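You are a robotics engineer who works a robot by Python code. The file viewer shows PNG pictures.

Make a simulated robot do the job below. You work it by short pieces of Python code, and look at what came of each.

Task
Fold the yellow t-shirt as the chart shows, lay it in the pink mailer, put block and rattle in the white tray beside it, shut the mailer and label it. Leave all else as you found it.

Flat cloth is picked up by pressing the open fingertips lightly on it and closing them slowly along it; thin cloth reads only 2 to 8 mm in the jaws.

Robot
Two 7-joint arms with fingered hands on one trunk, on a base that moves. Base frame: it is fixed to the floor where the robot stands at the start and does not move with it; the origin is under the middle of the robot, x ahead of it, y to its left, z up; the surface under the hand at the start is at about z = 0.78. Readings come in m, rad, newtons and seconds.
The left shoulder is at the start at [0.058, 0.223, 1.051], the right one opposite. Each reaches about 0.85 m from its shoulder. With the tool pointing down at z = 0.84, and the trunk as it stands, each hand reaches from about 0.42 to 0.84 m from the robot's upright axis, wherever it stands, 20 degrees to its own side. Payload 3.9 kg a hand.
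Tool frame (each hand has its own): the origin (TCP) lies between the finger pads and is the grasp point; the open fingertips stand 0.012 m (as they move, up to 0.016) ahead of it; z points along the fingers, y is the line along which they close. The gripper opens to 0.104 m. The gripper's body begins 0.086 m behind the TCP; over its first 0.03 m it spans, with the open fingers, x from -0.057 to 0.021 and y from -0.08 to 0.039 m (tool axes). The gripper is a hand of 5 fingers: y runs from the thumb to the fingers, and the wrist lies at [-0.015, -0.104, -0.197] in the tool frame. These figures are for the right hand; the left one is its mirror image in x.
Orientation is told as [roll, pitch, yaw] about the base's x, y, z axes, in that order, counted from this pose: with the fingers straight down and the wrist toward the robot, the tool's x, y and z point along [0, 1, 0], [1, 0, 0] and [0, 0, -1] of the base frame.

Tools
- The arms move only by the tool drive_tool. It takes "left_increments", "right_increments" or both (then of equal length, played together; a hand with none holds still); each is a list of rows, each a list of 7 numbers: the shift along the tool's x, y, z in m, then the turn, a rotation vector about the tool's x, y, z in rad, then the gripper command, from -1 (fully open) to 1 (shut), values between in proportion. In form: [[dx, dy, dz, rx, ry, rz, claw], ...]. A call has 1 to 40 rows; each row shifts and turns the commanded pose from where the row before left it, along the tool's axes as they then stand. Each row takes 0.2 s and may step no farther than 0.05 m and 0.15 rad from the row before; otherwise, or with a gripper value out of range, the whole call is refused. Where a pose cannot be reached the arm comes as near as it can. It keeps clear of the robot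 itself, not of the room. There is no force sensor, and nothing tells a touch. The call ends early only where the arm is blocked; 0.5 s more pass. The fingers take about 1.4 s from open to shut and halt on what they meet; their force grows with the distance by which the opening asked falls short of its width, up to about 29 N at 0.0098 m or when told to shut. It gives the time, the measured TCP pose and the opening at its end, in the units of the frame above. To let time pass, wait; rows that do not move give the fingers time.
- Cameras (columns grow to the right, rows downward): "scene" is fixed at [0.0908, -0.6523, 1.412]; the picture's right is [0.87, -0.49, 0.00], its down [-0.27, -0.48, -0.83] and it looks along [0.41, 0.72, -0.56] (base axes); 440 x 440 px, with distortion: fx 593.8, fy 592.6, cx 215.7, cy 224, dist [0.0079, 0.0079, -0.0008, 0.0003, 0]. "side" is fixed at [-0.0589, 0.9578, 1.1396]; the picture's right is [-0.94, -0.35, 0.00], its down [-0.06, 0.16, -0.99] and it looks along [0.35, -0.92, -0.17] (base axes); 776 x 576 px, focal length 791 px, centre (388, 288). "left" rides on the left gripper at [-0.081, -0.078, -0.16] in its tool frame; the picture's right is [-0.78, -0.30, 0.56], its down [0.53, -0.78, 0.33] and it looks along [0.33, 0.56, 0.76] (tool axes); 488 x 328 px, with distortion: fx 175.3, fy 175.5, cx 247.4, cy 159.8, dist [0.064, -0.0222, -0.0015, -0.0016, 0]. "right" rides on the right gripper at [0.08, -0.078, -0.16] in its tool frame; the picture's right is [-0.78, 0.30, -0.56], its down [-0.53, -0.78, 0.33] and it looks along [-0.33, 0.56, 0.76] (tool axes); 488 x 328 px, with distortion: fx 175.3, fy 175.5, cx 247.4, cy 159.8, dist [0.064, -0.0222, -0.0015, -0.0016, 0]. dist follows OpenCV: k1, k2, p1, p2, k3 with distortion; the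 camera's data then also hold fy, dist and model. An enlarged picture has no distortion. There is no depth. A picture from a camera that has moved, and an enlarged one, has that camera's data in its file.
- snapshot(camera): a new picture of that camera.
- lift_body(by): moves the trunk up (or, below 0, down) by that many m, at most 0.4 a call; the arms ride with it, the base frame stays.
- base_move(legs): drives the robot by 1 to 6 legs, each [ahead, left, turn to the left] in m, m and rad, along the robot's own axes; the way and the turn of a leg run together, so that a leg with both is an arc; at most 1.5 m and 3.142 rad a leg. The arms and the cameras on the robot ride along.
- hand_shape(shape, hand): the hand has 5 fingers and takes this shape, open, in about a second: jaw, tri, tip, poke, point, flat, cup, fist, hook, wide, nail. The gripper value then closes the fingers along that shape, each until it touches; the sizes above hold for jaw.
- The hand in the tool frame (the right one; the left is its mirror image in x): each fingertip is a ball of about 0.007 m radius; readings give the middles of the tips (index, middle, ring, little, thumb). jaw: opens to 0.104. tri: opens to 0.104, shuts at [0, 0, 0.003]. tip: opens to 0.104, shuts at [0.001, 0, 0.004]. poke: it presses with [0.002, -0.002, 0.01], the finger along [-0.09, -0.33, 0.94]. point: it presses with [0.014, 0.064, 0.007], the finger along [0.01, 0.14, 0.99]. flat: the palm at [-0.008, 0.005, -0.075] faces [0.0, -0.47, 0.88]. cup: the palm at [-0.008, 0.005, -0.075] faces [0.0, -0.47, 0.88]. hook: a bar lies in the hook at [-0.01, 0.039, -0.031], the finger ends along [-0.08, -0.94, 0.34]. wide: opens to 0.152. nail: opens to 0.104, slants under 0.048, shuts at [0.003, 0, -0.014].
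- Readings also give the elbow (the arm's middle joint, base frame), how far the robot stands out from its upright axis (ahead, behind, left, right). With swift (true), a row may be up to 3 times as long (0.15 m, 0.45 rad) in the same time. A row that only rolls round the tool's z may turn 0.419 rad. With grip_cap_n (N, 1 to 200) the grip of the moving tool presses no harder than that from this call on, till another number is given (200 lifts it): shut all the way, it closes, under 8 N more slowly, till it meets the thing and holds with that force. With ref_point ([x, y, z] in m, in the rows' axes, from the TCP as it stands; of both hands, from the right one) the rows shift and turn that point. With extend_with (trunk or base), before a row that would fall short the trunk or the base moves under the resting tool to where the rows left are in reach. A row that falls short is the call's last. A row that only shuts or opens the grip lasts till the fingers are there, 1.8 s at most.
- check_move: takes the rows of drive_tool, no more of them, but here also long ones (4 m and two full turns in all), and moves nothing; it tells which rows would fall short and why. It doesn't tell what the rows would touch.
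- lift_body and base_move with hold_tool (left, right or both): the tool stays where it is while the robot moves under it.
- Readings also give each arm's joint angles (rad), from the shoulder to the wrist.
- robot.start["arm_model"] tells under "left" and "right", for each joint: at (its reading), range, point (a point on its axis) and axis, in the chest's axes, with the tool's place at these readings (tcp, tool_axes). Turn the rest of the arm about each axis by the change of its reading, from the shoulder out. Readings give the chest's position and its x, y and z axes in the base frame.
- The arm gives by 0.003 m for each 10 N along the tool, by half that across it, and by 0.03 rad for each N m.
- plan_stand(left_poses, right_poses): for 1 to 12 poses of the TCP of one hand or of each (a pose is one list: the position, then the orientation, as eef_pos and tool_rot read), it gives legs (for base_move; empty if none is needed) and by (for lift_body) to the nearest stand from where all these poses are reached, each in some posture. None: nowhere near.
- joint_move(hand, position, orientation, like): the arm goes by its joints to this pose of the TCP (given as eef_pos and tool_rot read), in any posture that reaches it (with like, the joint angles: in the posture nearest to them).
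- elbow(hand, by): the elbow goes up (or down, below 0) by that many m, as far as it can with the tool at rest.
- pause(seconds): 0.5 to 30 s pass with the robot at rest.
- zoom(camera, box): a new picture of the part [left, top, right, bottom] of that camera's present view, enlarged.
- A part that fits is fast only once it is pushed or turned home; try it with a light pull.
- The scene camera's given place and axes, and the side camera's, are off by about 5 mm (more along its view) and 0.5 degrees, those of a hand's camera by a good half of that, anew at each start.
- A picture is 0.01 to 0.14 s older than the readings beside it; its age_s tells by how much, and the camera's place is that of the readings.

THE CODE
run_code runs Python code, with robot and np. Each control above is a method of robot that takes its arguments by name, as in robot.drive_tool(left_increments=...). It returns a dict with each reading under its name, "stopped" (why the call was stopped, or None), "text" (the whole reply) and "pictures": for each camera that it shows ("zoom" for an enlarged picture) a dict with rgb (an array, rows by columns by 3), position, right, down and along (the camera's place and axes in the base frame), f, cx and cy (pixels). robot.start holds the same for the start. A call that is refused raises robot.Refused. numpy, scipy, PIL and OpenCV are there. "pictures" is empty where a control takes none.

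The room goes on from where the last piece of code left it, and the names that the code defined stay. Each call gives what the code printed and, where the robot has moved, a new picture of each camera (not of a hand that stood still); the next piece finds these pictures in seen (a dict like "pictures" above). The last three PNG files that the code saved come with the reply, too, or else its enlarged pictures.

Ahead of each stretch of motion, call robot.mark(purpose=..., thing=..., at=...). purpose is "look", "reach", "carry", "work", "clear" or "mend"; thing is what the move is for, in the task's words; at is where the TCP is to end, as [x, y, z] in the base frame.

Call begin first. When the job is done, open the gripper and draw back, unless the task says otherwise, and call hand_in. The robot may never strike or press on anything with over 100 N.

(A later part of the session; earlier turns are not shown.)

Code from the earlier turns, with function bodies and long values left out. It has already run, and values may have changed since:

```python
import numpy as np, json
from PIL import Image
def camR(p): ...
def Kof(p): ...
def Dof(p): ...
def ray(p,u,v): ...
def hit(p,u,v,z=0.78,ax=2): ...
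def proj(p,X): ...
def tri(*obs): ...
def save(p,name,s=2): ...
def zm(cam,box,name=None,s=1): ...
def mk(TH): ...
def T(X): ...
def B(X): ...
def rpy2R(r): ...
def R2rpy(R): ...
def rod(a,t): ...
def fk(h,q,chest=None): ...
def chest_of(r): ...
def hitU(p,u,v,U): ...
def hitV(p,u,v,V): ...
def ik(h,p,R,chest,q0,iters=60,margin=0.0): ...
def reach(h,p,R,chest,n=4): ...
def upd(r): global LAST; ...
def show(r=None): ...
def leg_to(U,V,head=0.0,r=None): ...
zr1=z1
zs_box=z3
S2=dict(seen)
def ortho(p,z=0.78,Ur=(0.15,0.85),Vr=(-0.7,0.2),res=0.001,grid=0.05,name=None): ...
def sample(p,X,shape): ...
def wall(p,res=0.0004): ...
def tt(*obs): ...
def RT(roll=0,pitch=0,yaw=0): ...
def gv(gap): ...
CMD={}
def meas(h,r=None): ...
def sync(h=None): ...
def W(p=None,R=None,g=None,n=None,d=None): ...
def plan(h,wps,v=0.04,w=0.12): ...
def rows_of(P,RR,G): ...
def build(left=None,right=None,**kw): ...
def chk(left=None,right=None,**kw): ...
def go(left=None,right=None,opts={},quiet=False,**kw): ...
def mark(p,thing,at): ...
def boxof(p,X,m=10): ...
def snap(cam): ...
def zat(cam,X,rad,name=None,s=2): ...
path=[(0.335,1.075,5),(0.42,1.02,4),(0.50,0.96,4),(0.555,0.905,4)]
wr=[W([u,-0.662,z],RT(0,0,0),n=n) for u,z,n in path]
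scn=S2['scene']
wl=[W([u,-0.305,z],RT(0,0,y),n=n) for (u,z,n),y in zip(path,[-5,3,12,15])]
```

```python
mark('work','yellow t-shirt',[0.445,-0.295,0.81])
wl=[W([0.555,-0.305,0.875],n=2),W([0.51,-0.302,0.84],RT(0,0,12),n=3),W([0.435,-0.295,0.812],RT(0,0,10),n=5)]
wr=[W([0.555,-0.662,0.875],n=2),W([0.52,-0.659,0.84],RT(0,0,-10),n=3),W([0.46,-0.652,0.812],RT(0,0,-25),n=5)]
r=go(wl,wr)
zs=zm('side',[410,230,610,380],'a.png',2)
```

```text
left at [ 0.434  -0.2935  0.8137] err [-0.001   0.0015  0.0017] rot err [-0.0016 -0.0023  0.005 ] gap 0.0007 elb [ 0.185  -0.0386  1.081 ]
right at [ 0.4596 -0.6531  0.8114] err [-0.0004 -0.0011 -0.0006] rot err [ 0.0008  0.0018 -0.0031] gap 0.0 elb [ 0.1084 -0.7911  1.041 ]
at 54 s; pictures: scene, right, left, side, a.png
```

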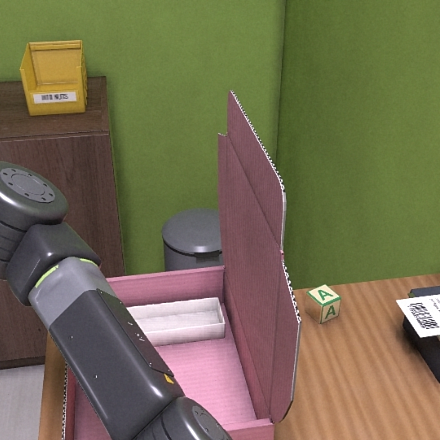

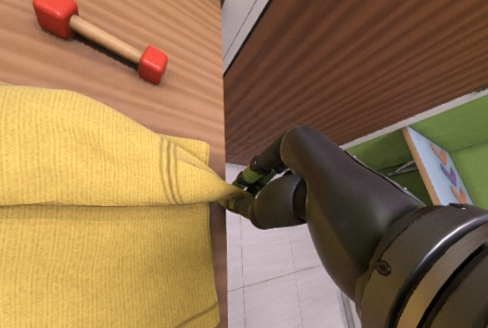

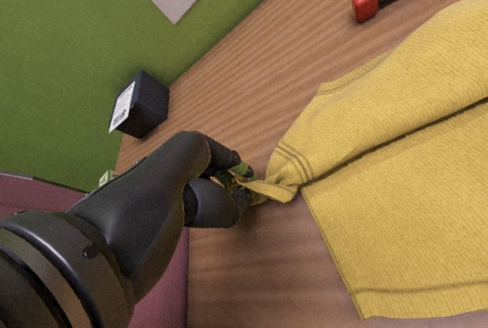

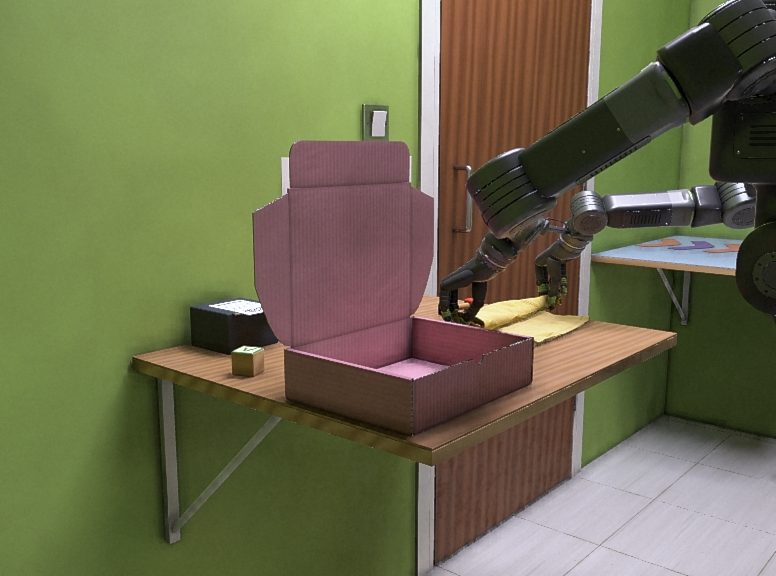

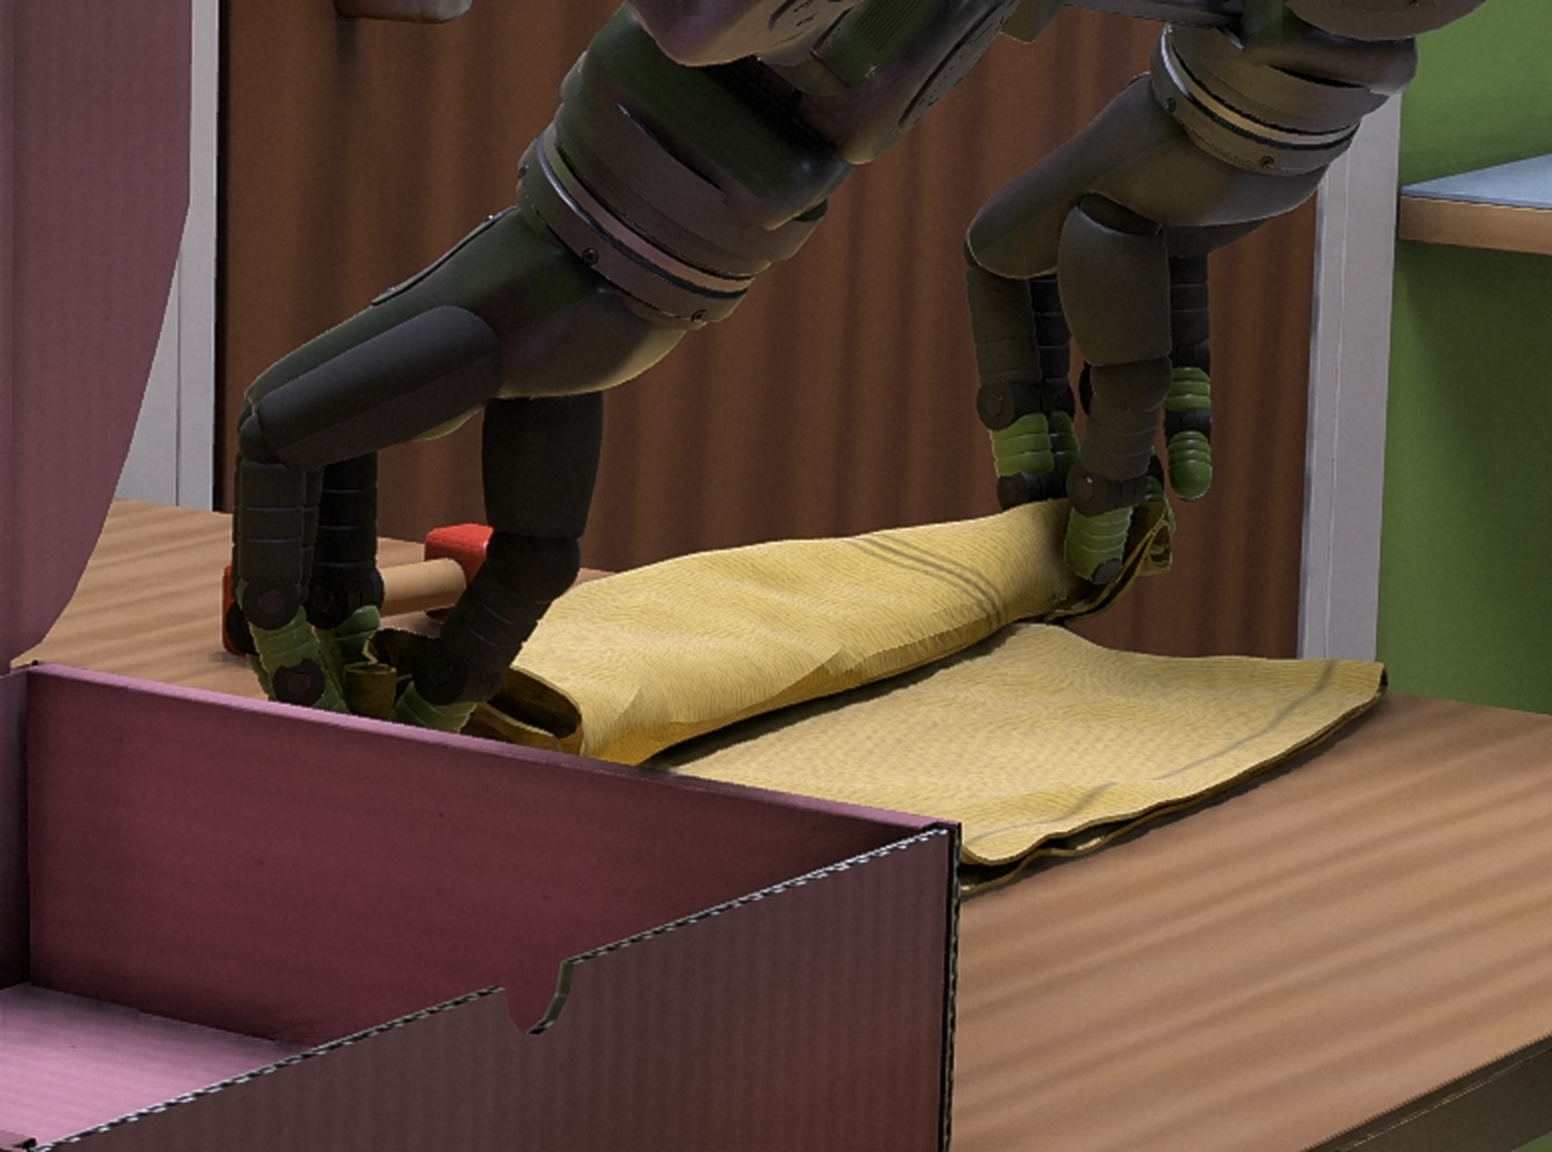

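```python
zl=zm('left',[230,0,488,328]);zr=zm('right',[0,0,260,328])
zl2=zm('left',[240,20,488,200],'b.png',3);zr2=zm('right',[0,50,250,230],'c.png',3)
a=ortho(zl,0.795,(0.25,0.65),(-0.70,-0.25),0.0005);b=ortho(zr,0.795,(0.25,0.65),(-0.70,-0.25),0.0005)
Image.fromarray(np.hstack([a,b])).save('a.png')
```

```text
at 55 s; pictures: b.png, c.png, a.png
```

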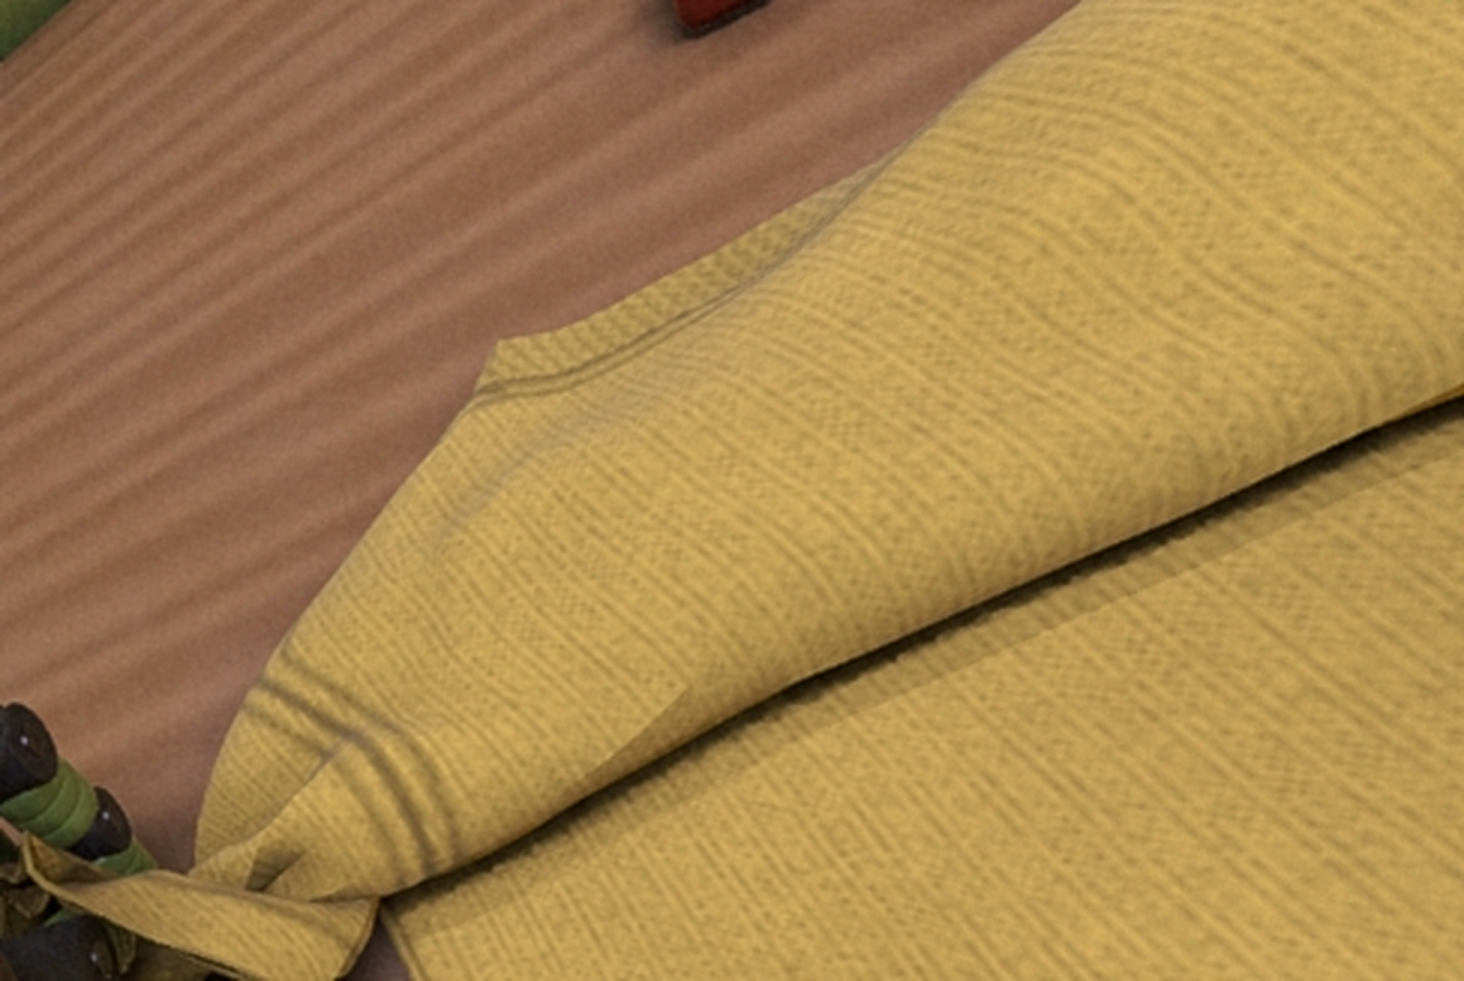

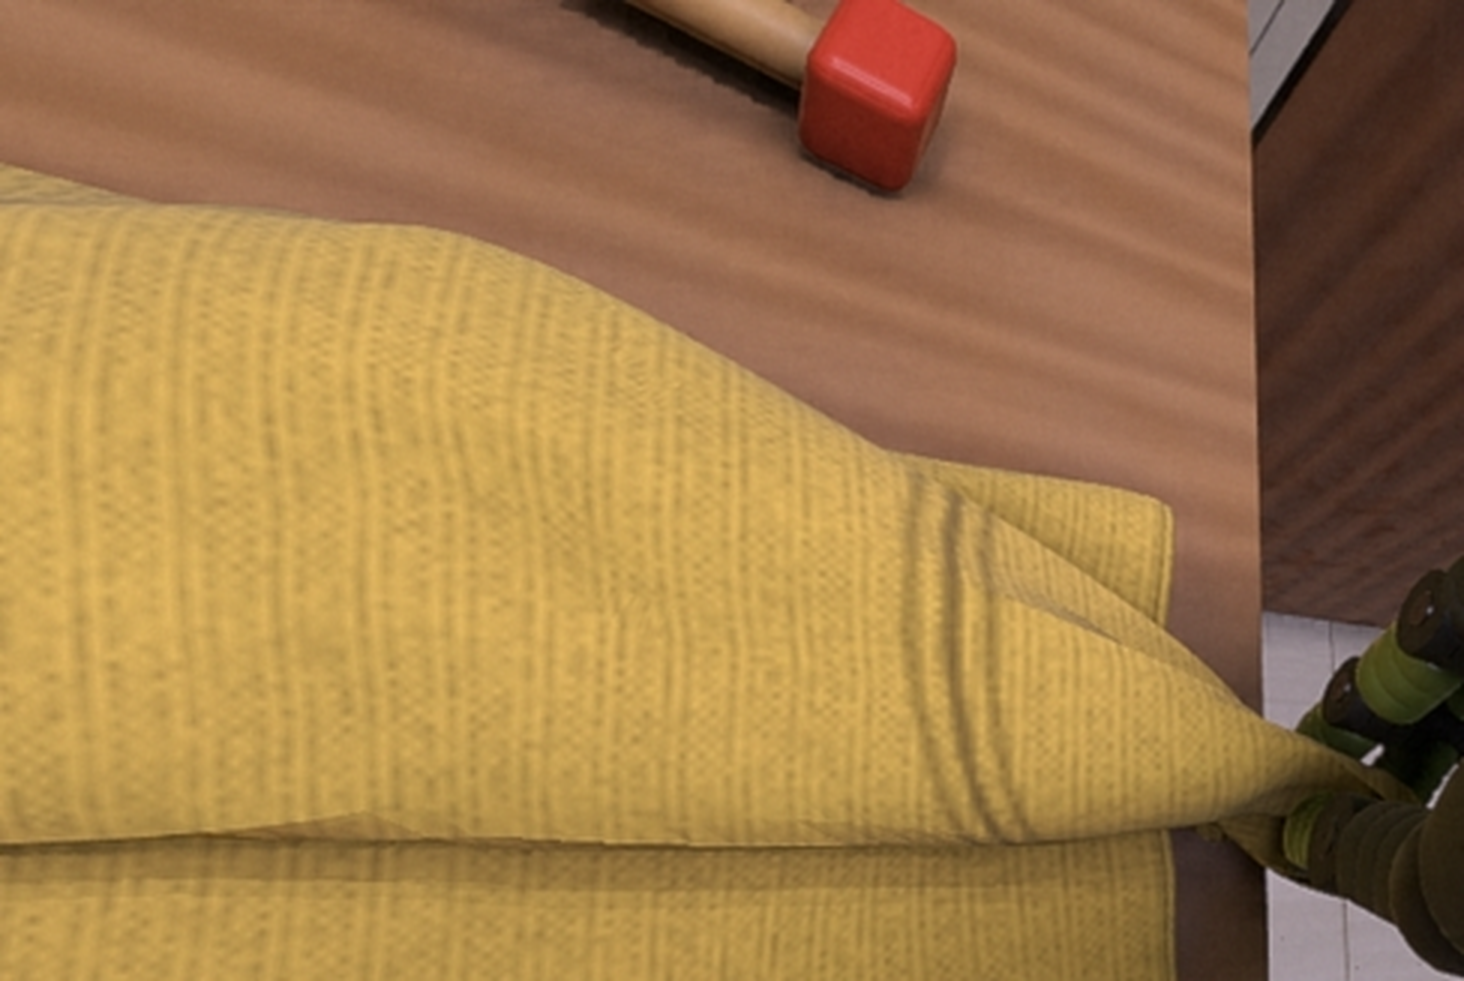

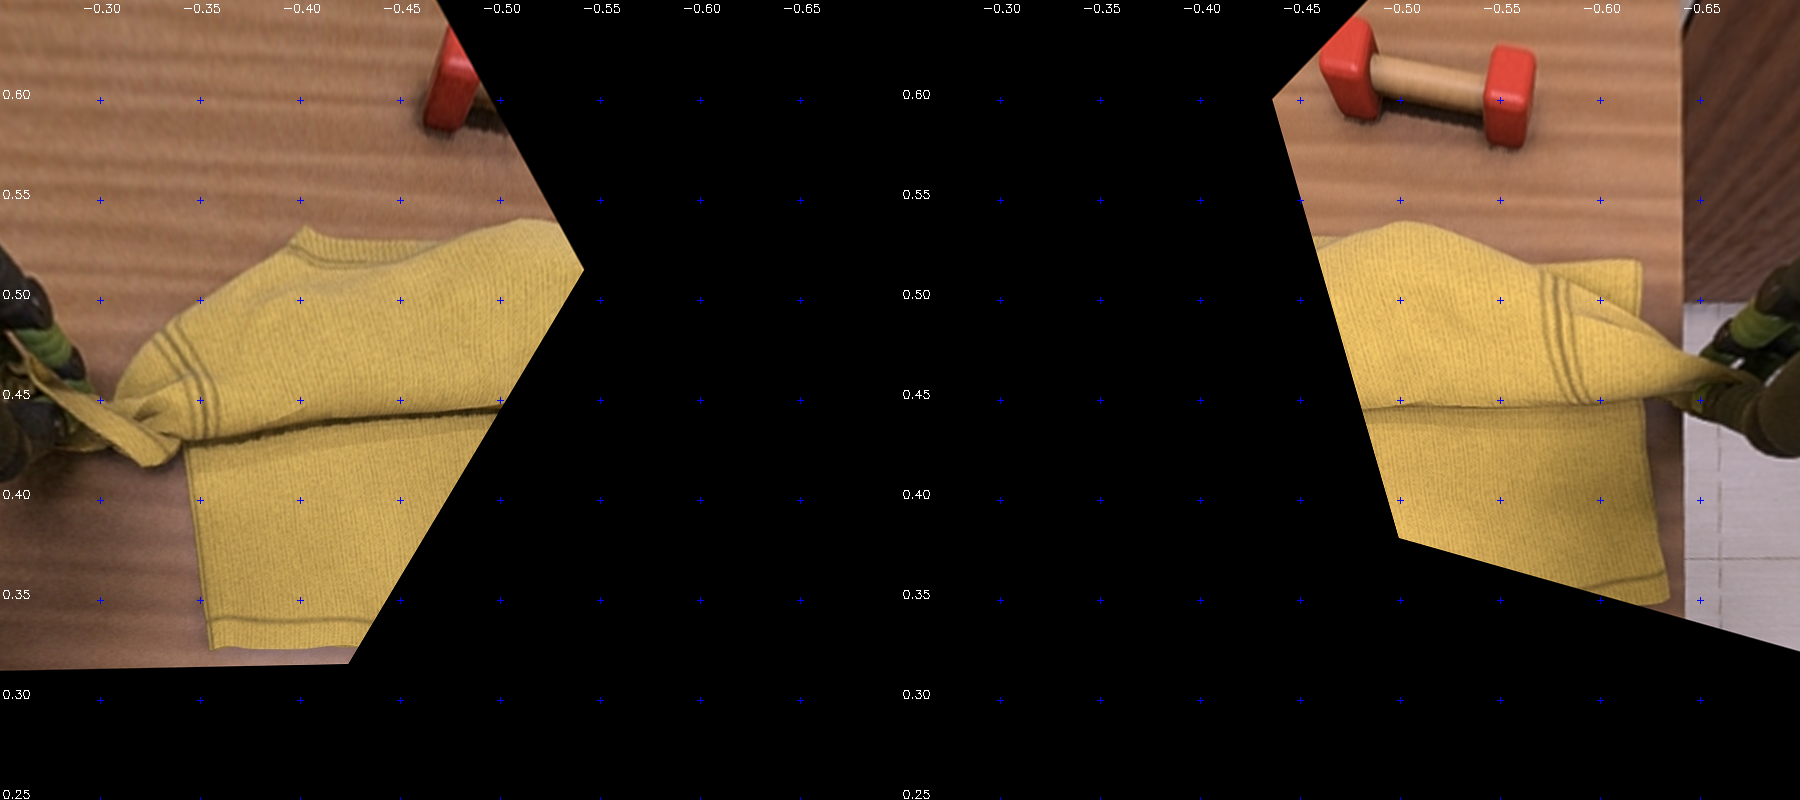

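```python
def rehit(p,U,V,z0,z1):
    uv=proj(p,B([U,V,z0]))[0];return T(hit(p,uv[0],uv[1],z1))
cl=rehit(zl,0.325,-0.355,0.795,0.785);cr=rehit(zr,0.351,-0.635,0.795,0.787)
print(cl,cr,rehit(zl,0.42,-0.343,0.795,0.785),rehit(zr,0.42,-0.623,0.795,0.785),rehit(zr,0.42,-0.641,0.795,0.78))
mark('reach','hem of the yellow t-shirt',[0.345,-0.362,0.792])
wl=[W(g=gv(0.04),n=3),W([0.425,-0.295,0.87],RT(0,0,0),n=3),W([0.342,-0.36,0.85],RT(0,0,-70),n=9)]
wr=[W(g=gv(0.04),n=3),W([0.45,-0.655,0.87],RT(0,0,-10),n=3),W([0.368,-0.625,0.85],RT(0,0,70),n=10)]
pl=chk(wl,wr)
```

```text
[ 0.3224 -0.3532  0.785 ] [ 0.3478 -0.6388  0.787 ] [ 0.4228 -0.3405  0.785 ] [ 0.4198 -0.6271  0.785 ] [ 0.4198 -0.6487  0.78  ]
left_increments 16 max 0.0282 0.136
right_increments 16 max 0.0282 0.14
every row is in reach
left fingertips at the last pose, as now bent (base frame): [[0.191, -0.467, 0.846], [0.212, -0.459, 0.848], [0.227, -0.455, 0.851], [0.243, -0.457, 0.863], [0.199, -0.457, 0.853]]
right fingertips at the last pose, as now bent (base frame): [[0.132, -0.706, 0.845], [0.146, -0.717, 0.846], [0.154, -0.732, 0.849], [0.168, -0.739, 0.862], [0.126, -0.722, 0.846]]
at 55 s; pictures: scene, side
```

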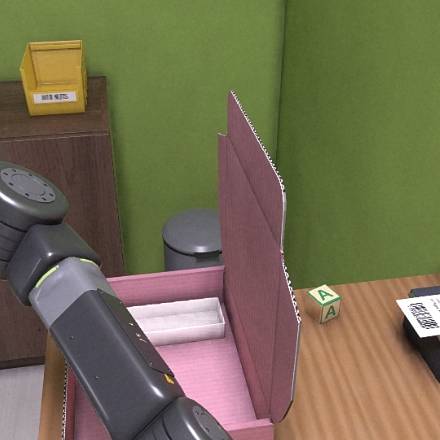

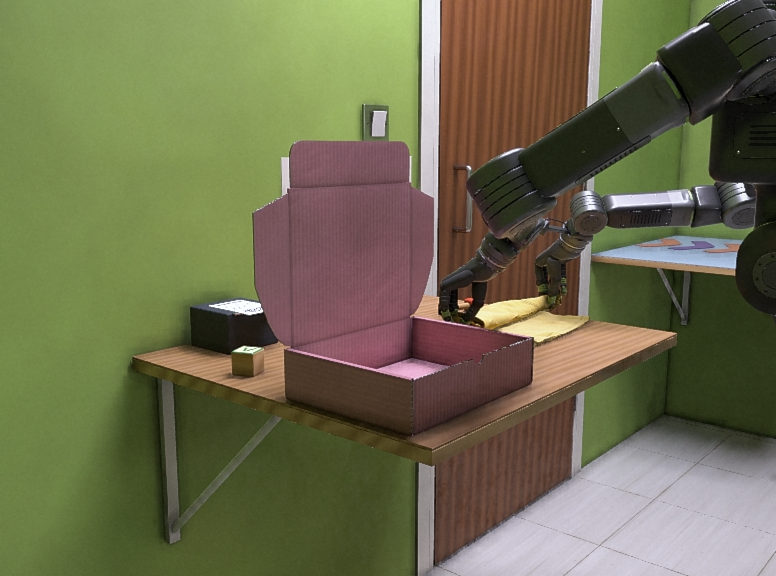

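```python
r=go(wl,wr)
def both(z,Ur,Vr,res=0.0005,name='a.png'):
    ims=[]
    for cam in ['left','right']:
        p=snap(cam);im=ortho(p,z,Ur,Vr,res);ims.append(im)
    Image.fromarray(np.hstack(ims)).save(name)
both(0.785,(0.2,0.65),(-0.72,-0.24))
zs=zm('side',[410,250,630,380],'b.png',2)
```

```text
left at [ 0.342  -0.3589  0.8511] err [-0.      0.0011  0.0011] rot err [-0.0057  0.0011  0.0033] gap 0.0392 elb [0.2065 0.0021 1.165 ]
right at [ 0.368  -0.6254  0.8501] err [ 0.     -0.0004  0.0001] rot err [-0.0007 -0.0019  0.0018] gap 0.04 elb [ 0.0856 -0.8694  1.115 ]
at 60 s; pictures: scene, right, left, side, a.png, b.png
```

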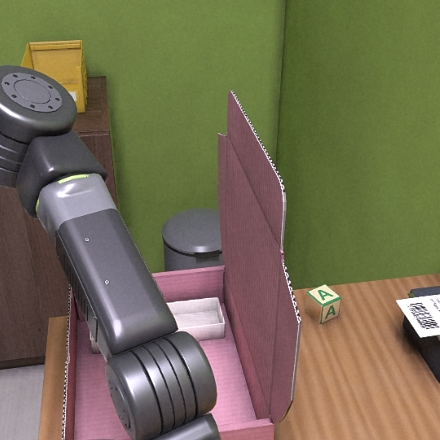

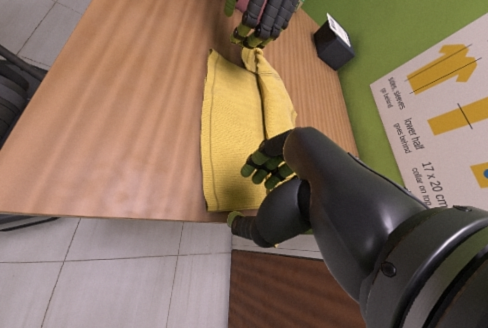

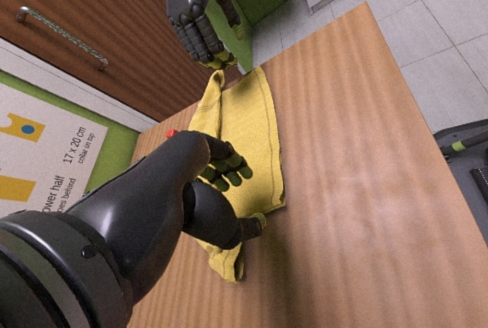

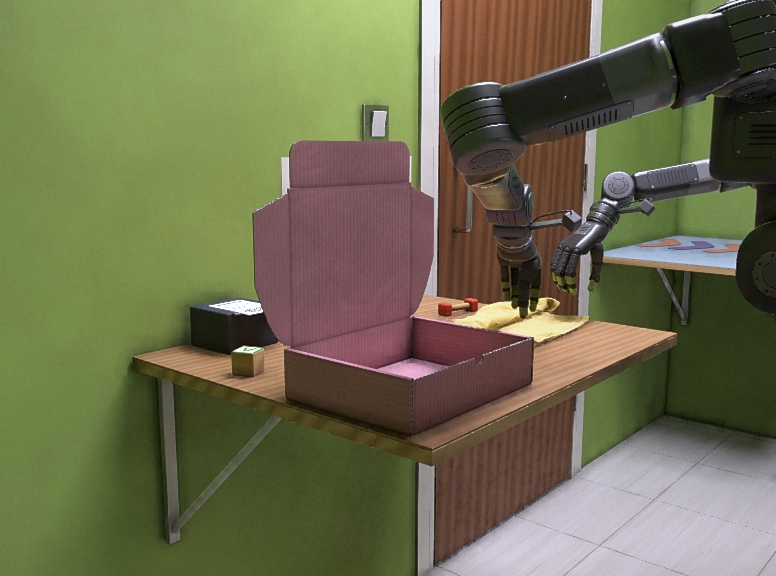

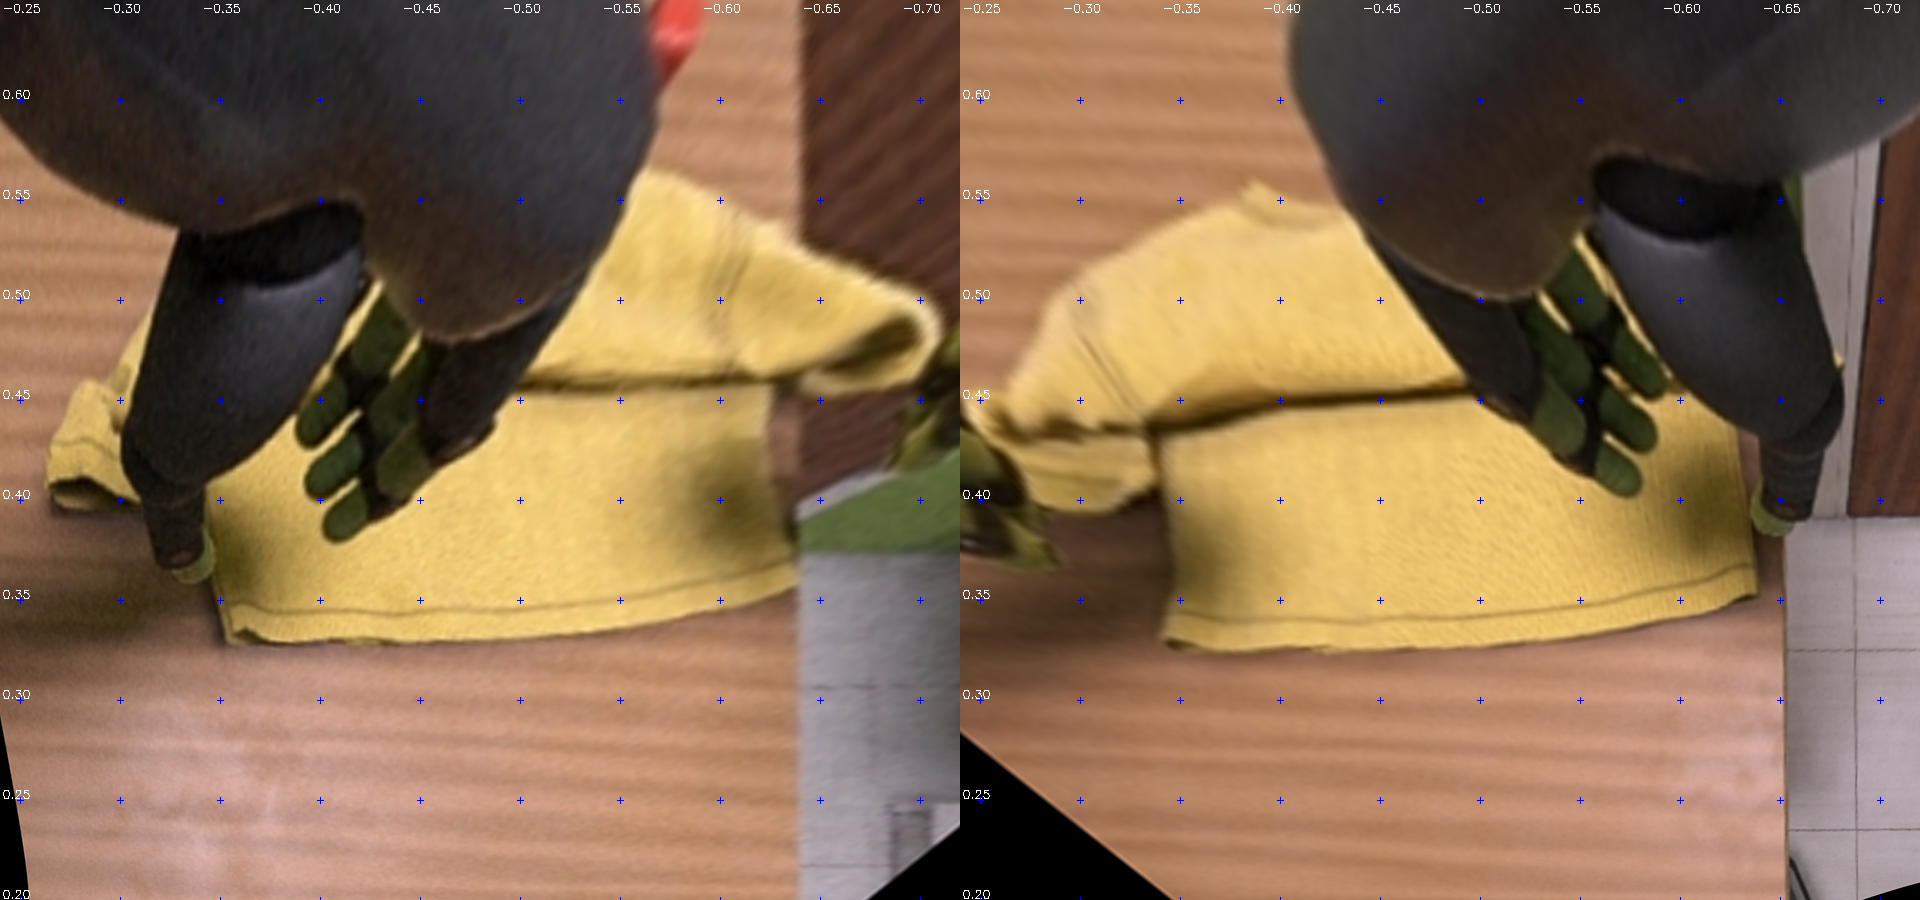

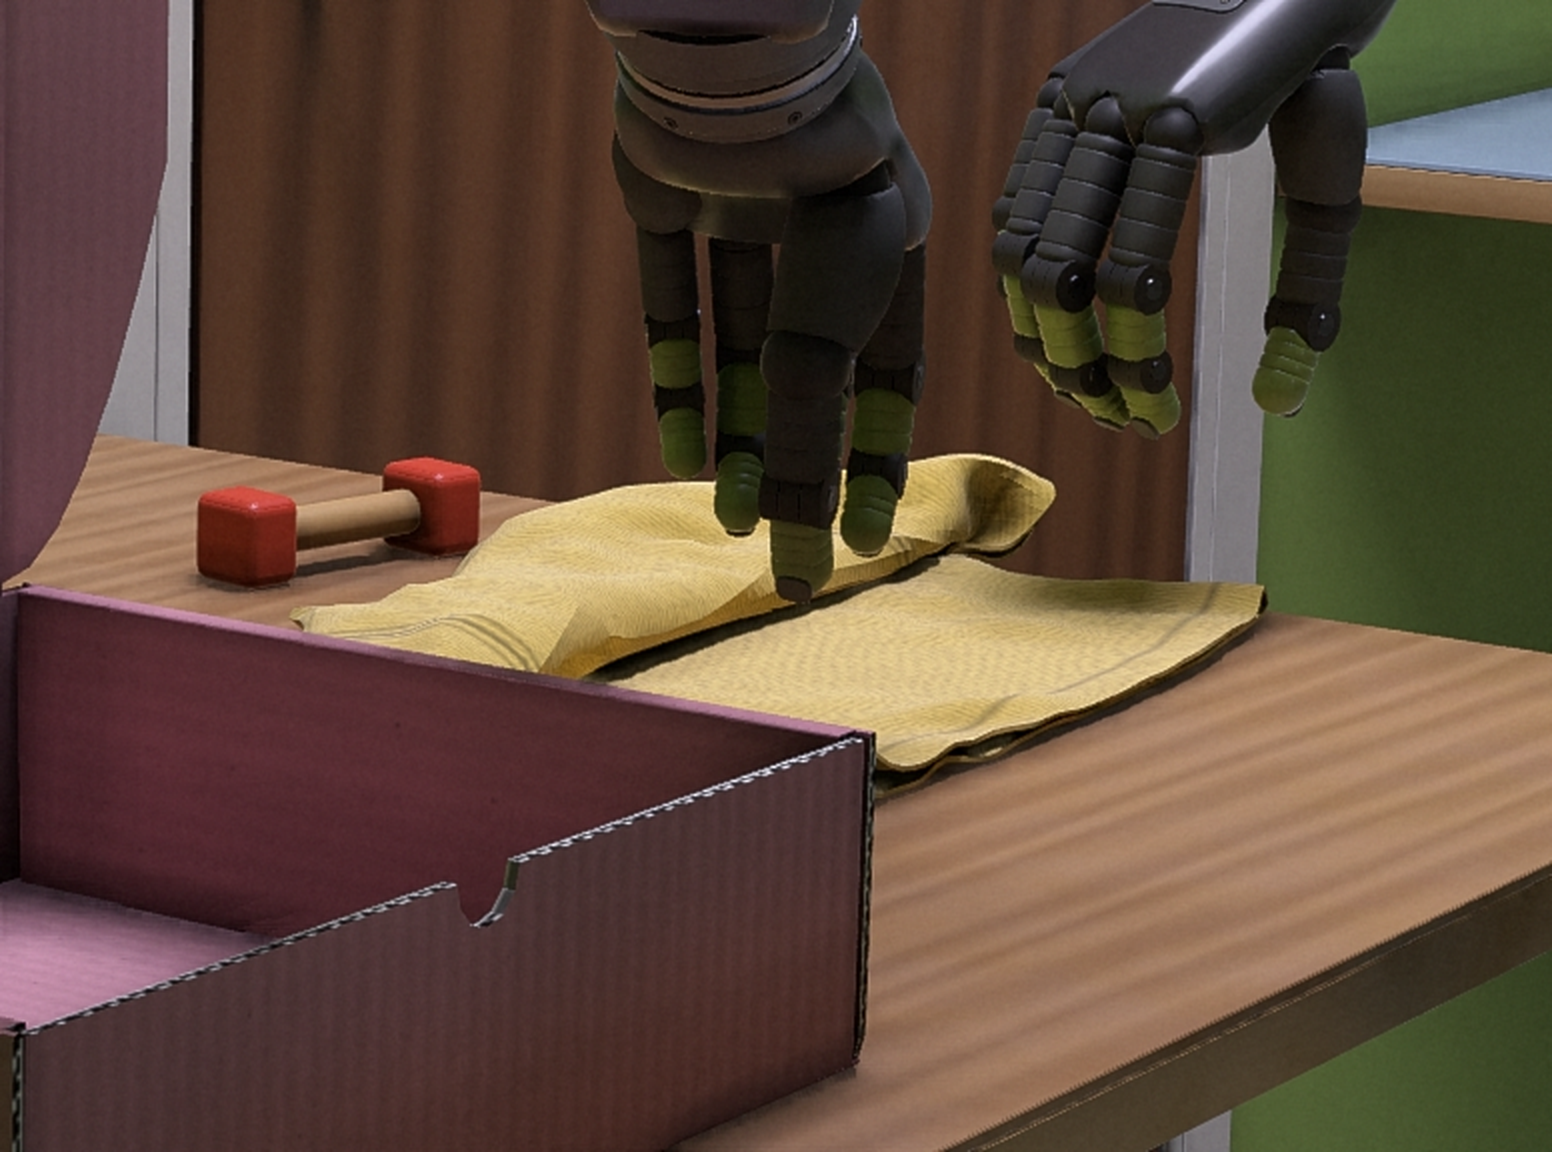

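```python
sync()
r=go([W([0.346,-0.362,0.805],RT(0,0,-78),n=3),W([0.346,-0.362,0.7915],n=2),W(g=1,n=7),W(n=2)],
     [W([0.371,-0.621,0.805],RT(0,0,80),n=3),W([0.371,-0.621,0.7915],n=2),W(g=1,n=7),W(n=2)],opts=dict(grip_cap_n=10))
print(r['left_fingertips'],r['right_fingertips'])
zl=zat('left',CMD['left'][0],0.05,'a.png');zr=zat('right',CMD['right'][0],0.05,'b.png')
```

```text
left at [ 0.3462 -0.3623  0.7925] err [ 0.0002 -0.0003  0.001 ] rot err [ 0.0004 -0.002   0.0019] gap 0.0126 elb [ 0.2128 -0.0243  1.14  ]
right at [ 0.3705 -0.6212  0.792 ] err [-0.0005 -0.0002  0.0005] rot err [ 0.0038  0.0044 -0.0057] gap 0.0129 elb [ 0.1013 -0.8393  1.084 ]
[[-0.006, 0.0133, 0.0032], [0.0109, 0.0126, 0.0034], [0.0283, 0.011, 0.0005], [0.0433, 0.0121, -0.0117], [-0.0008, -0.0032, -0.0002]] [[0.0057, 0.0119, 0.0026], [-0.0109, 0.0129, 0.0028], [-0.0275, 0.0104, 0.0015], [-0.0419, 0.0124, -0.0115], [0.0003, -0.0032, -0.0003]]
at 65 s; pictures: scene, right, left, side, a.png, b.png
```

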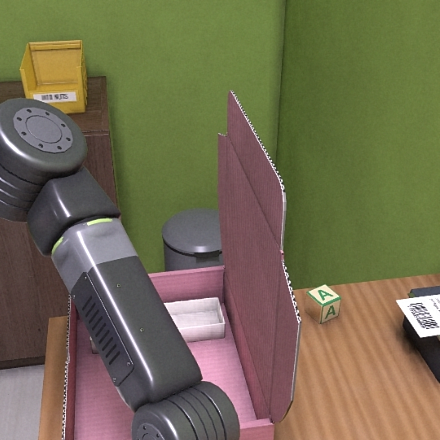

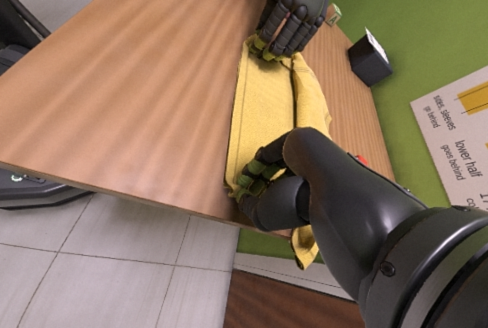

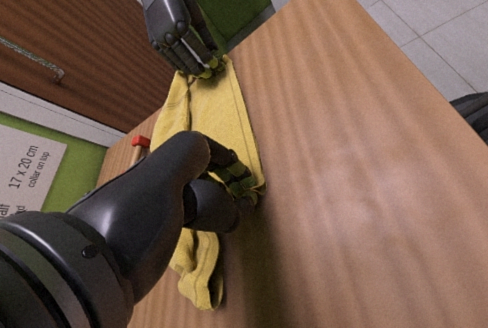

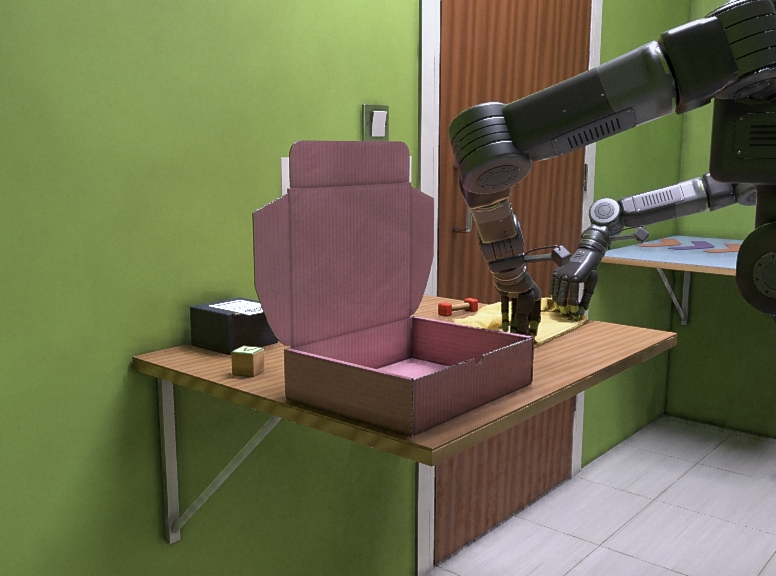

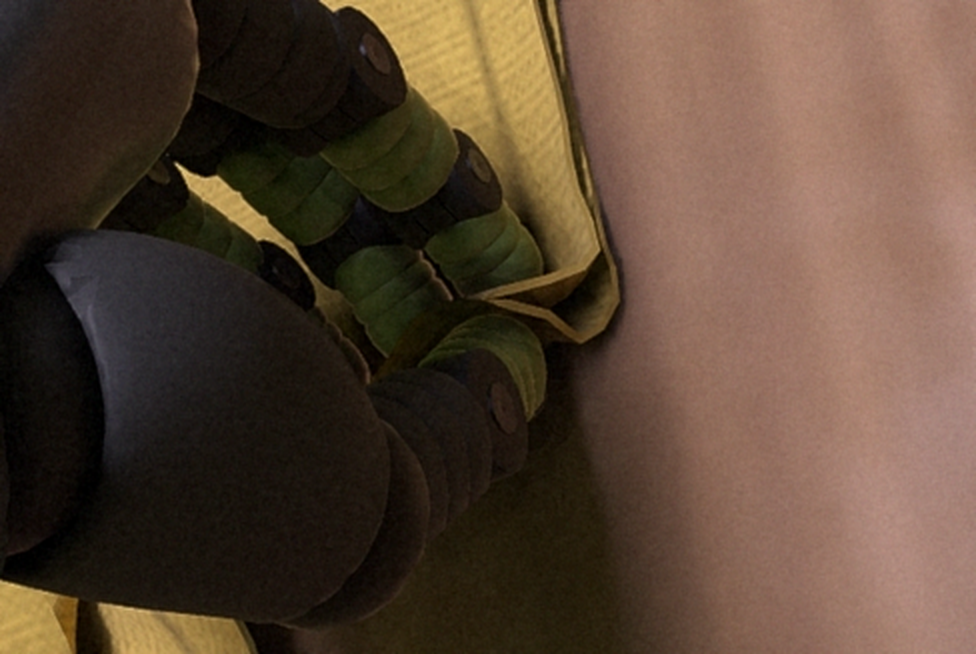

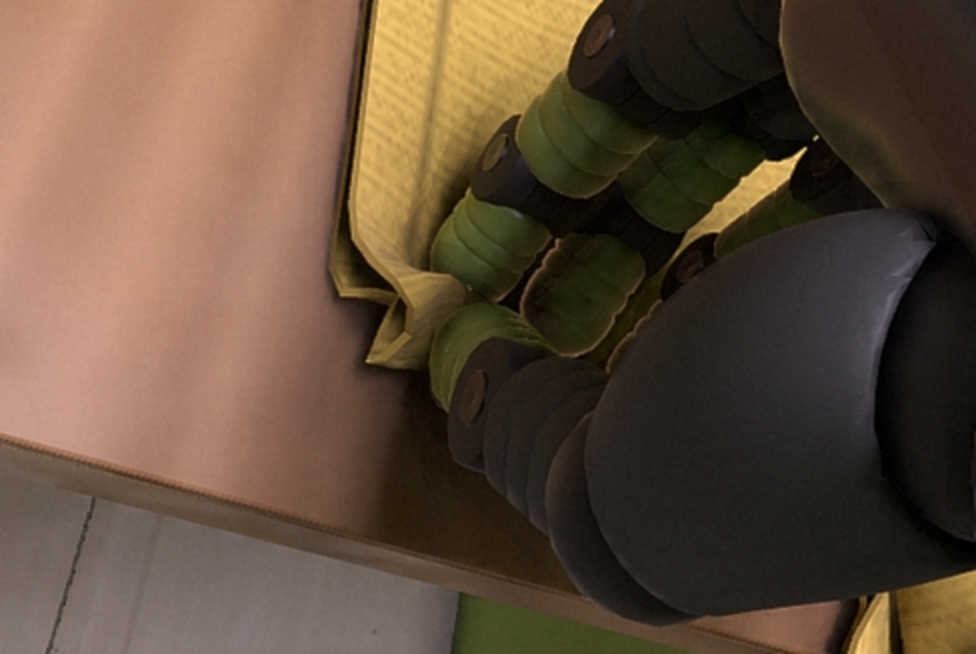

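```python
mark('work','hem of the yellow t-shirt',[0.20,-0.33,0.80])
wl=[W([0.335,-0.36,0.803],n=2),W([0.20,-0.330,0.803],RT(0,0,-82),n=8)]
wr=[W([0.357,-0.619,0.803],n=2),W([0.20,-0.590,0.803],RT(0,0,76),n=8)]
pl=chk(wl,wr)
r=go(wl,wr)
both(0.785,(0.12,0.65),(-0.72,-0.22))
zs=zm('side',[410,250,690,400],'b.png',2)
```

```text
left_increments 10 max 0.0255 0.009
right_increments 10 max 0.029 0.009
every row is in reach
left fingertips at the last pose, as now bent (base frame): [[0.068, -0.388, 0.799], [0.085, -0.392, 0.799], [0.102, -0.392, 0.803], [0.116, -0.397, 0.815], [0.076, -0.374, 0.802]]
right fingertips at the last pose, as now bent (base frame): [[-0.011, -0.61, 0.801], [0.004, -0.619, 0.801], [0.015, -0.631, 0.803], [0.029, -0.639, 0.816], [-0.014, -0.625, 0.804]]
left at [ 0.1989 -0.3293  0.8035] err [-0.0011  0.0007  0.0005] rot err [ 0.0067  0.0029 -0.0052] gap 0.0111 elb [0.1542 0.047  1.13  ]
right at [ 0.2002 -0.5903  0.8031] err [ 0.0002 -0.0003  0.0001] rot err [0.0029 0.0034 0.0001] gap 0.0111 elb [ 0.0098 -0.9041  1.126 ]
at 70 s; pictures: scene, right, left, side, a.png, b.png
```

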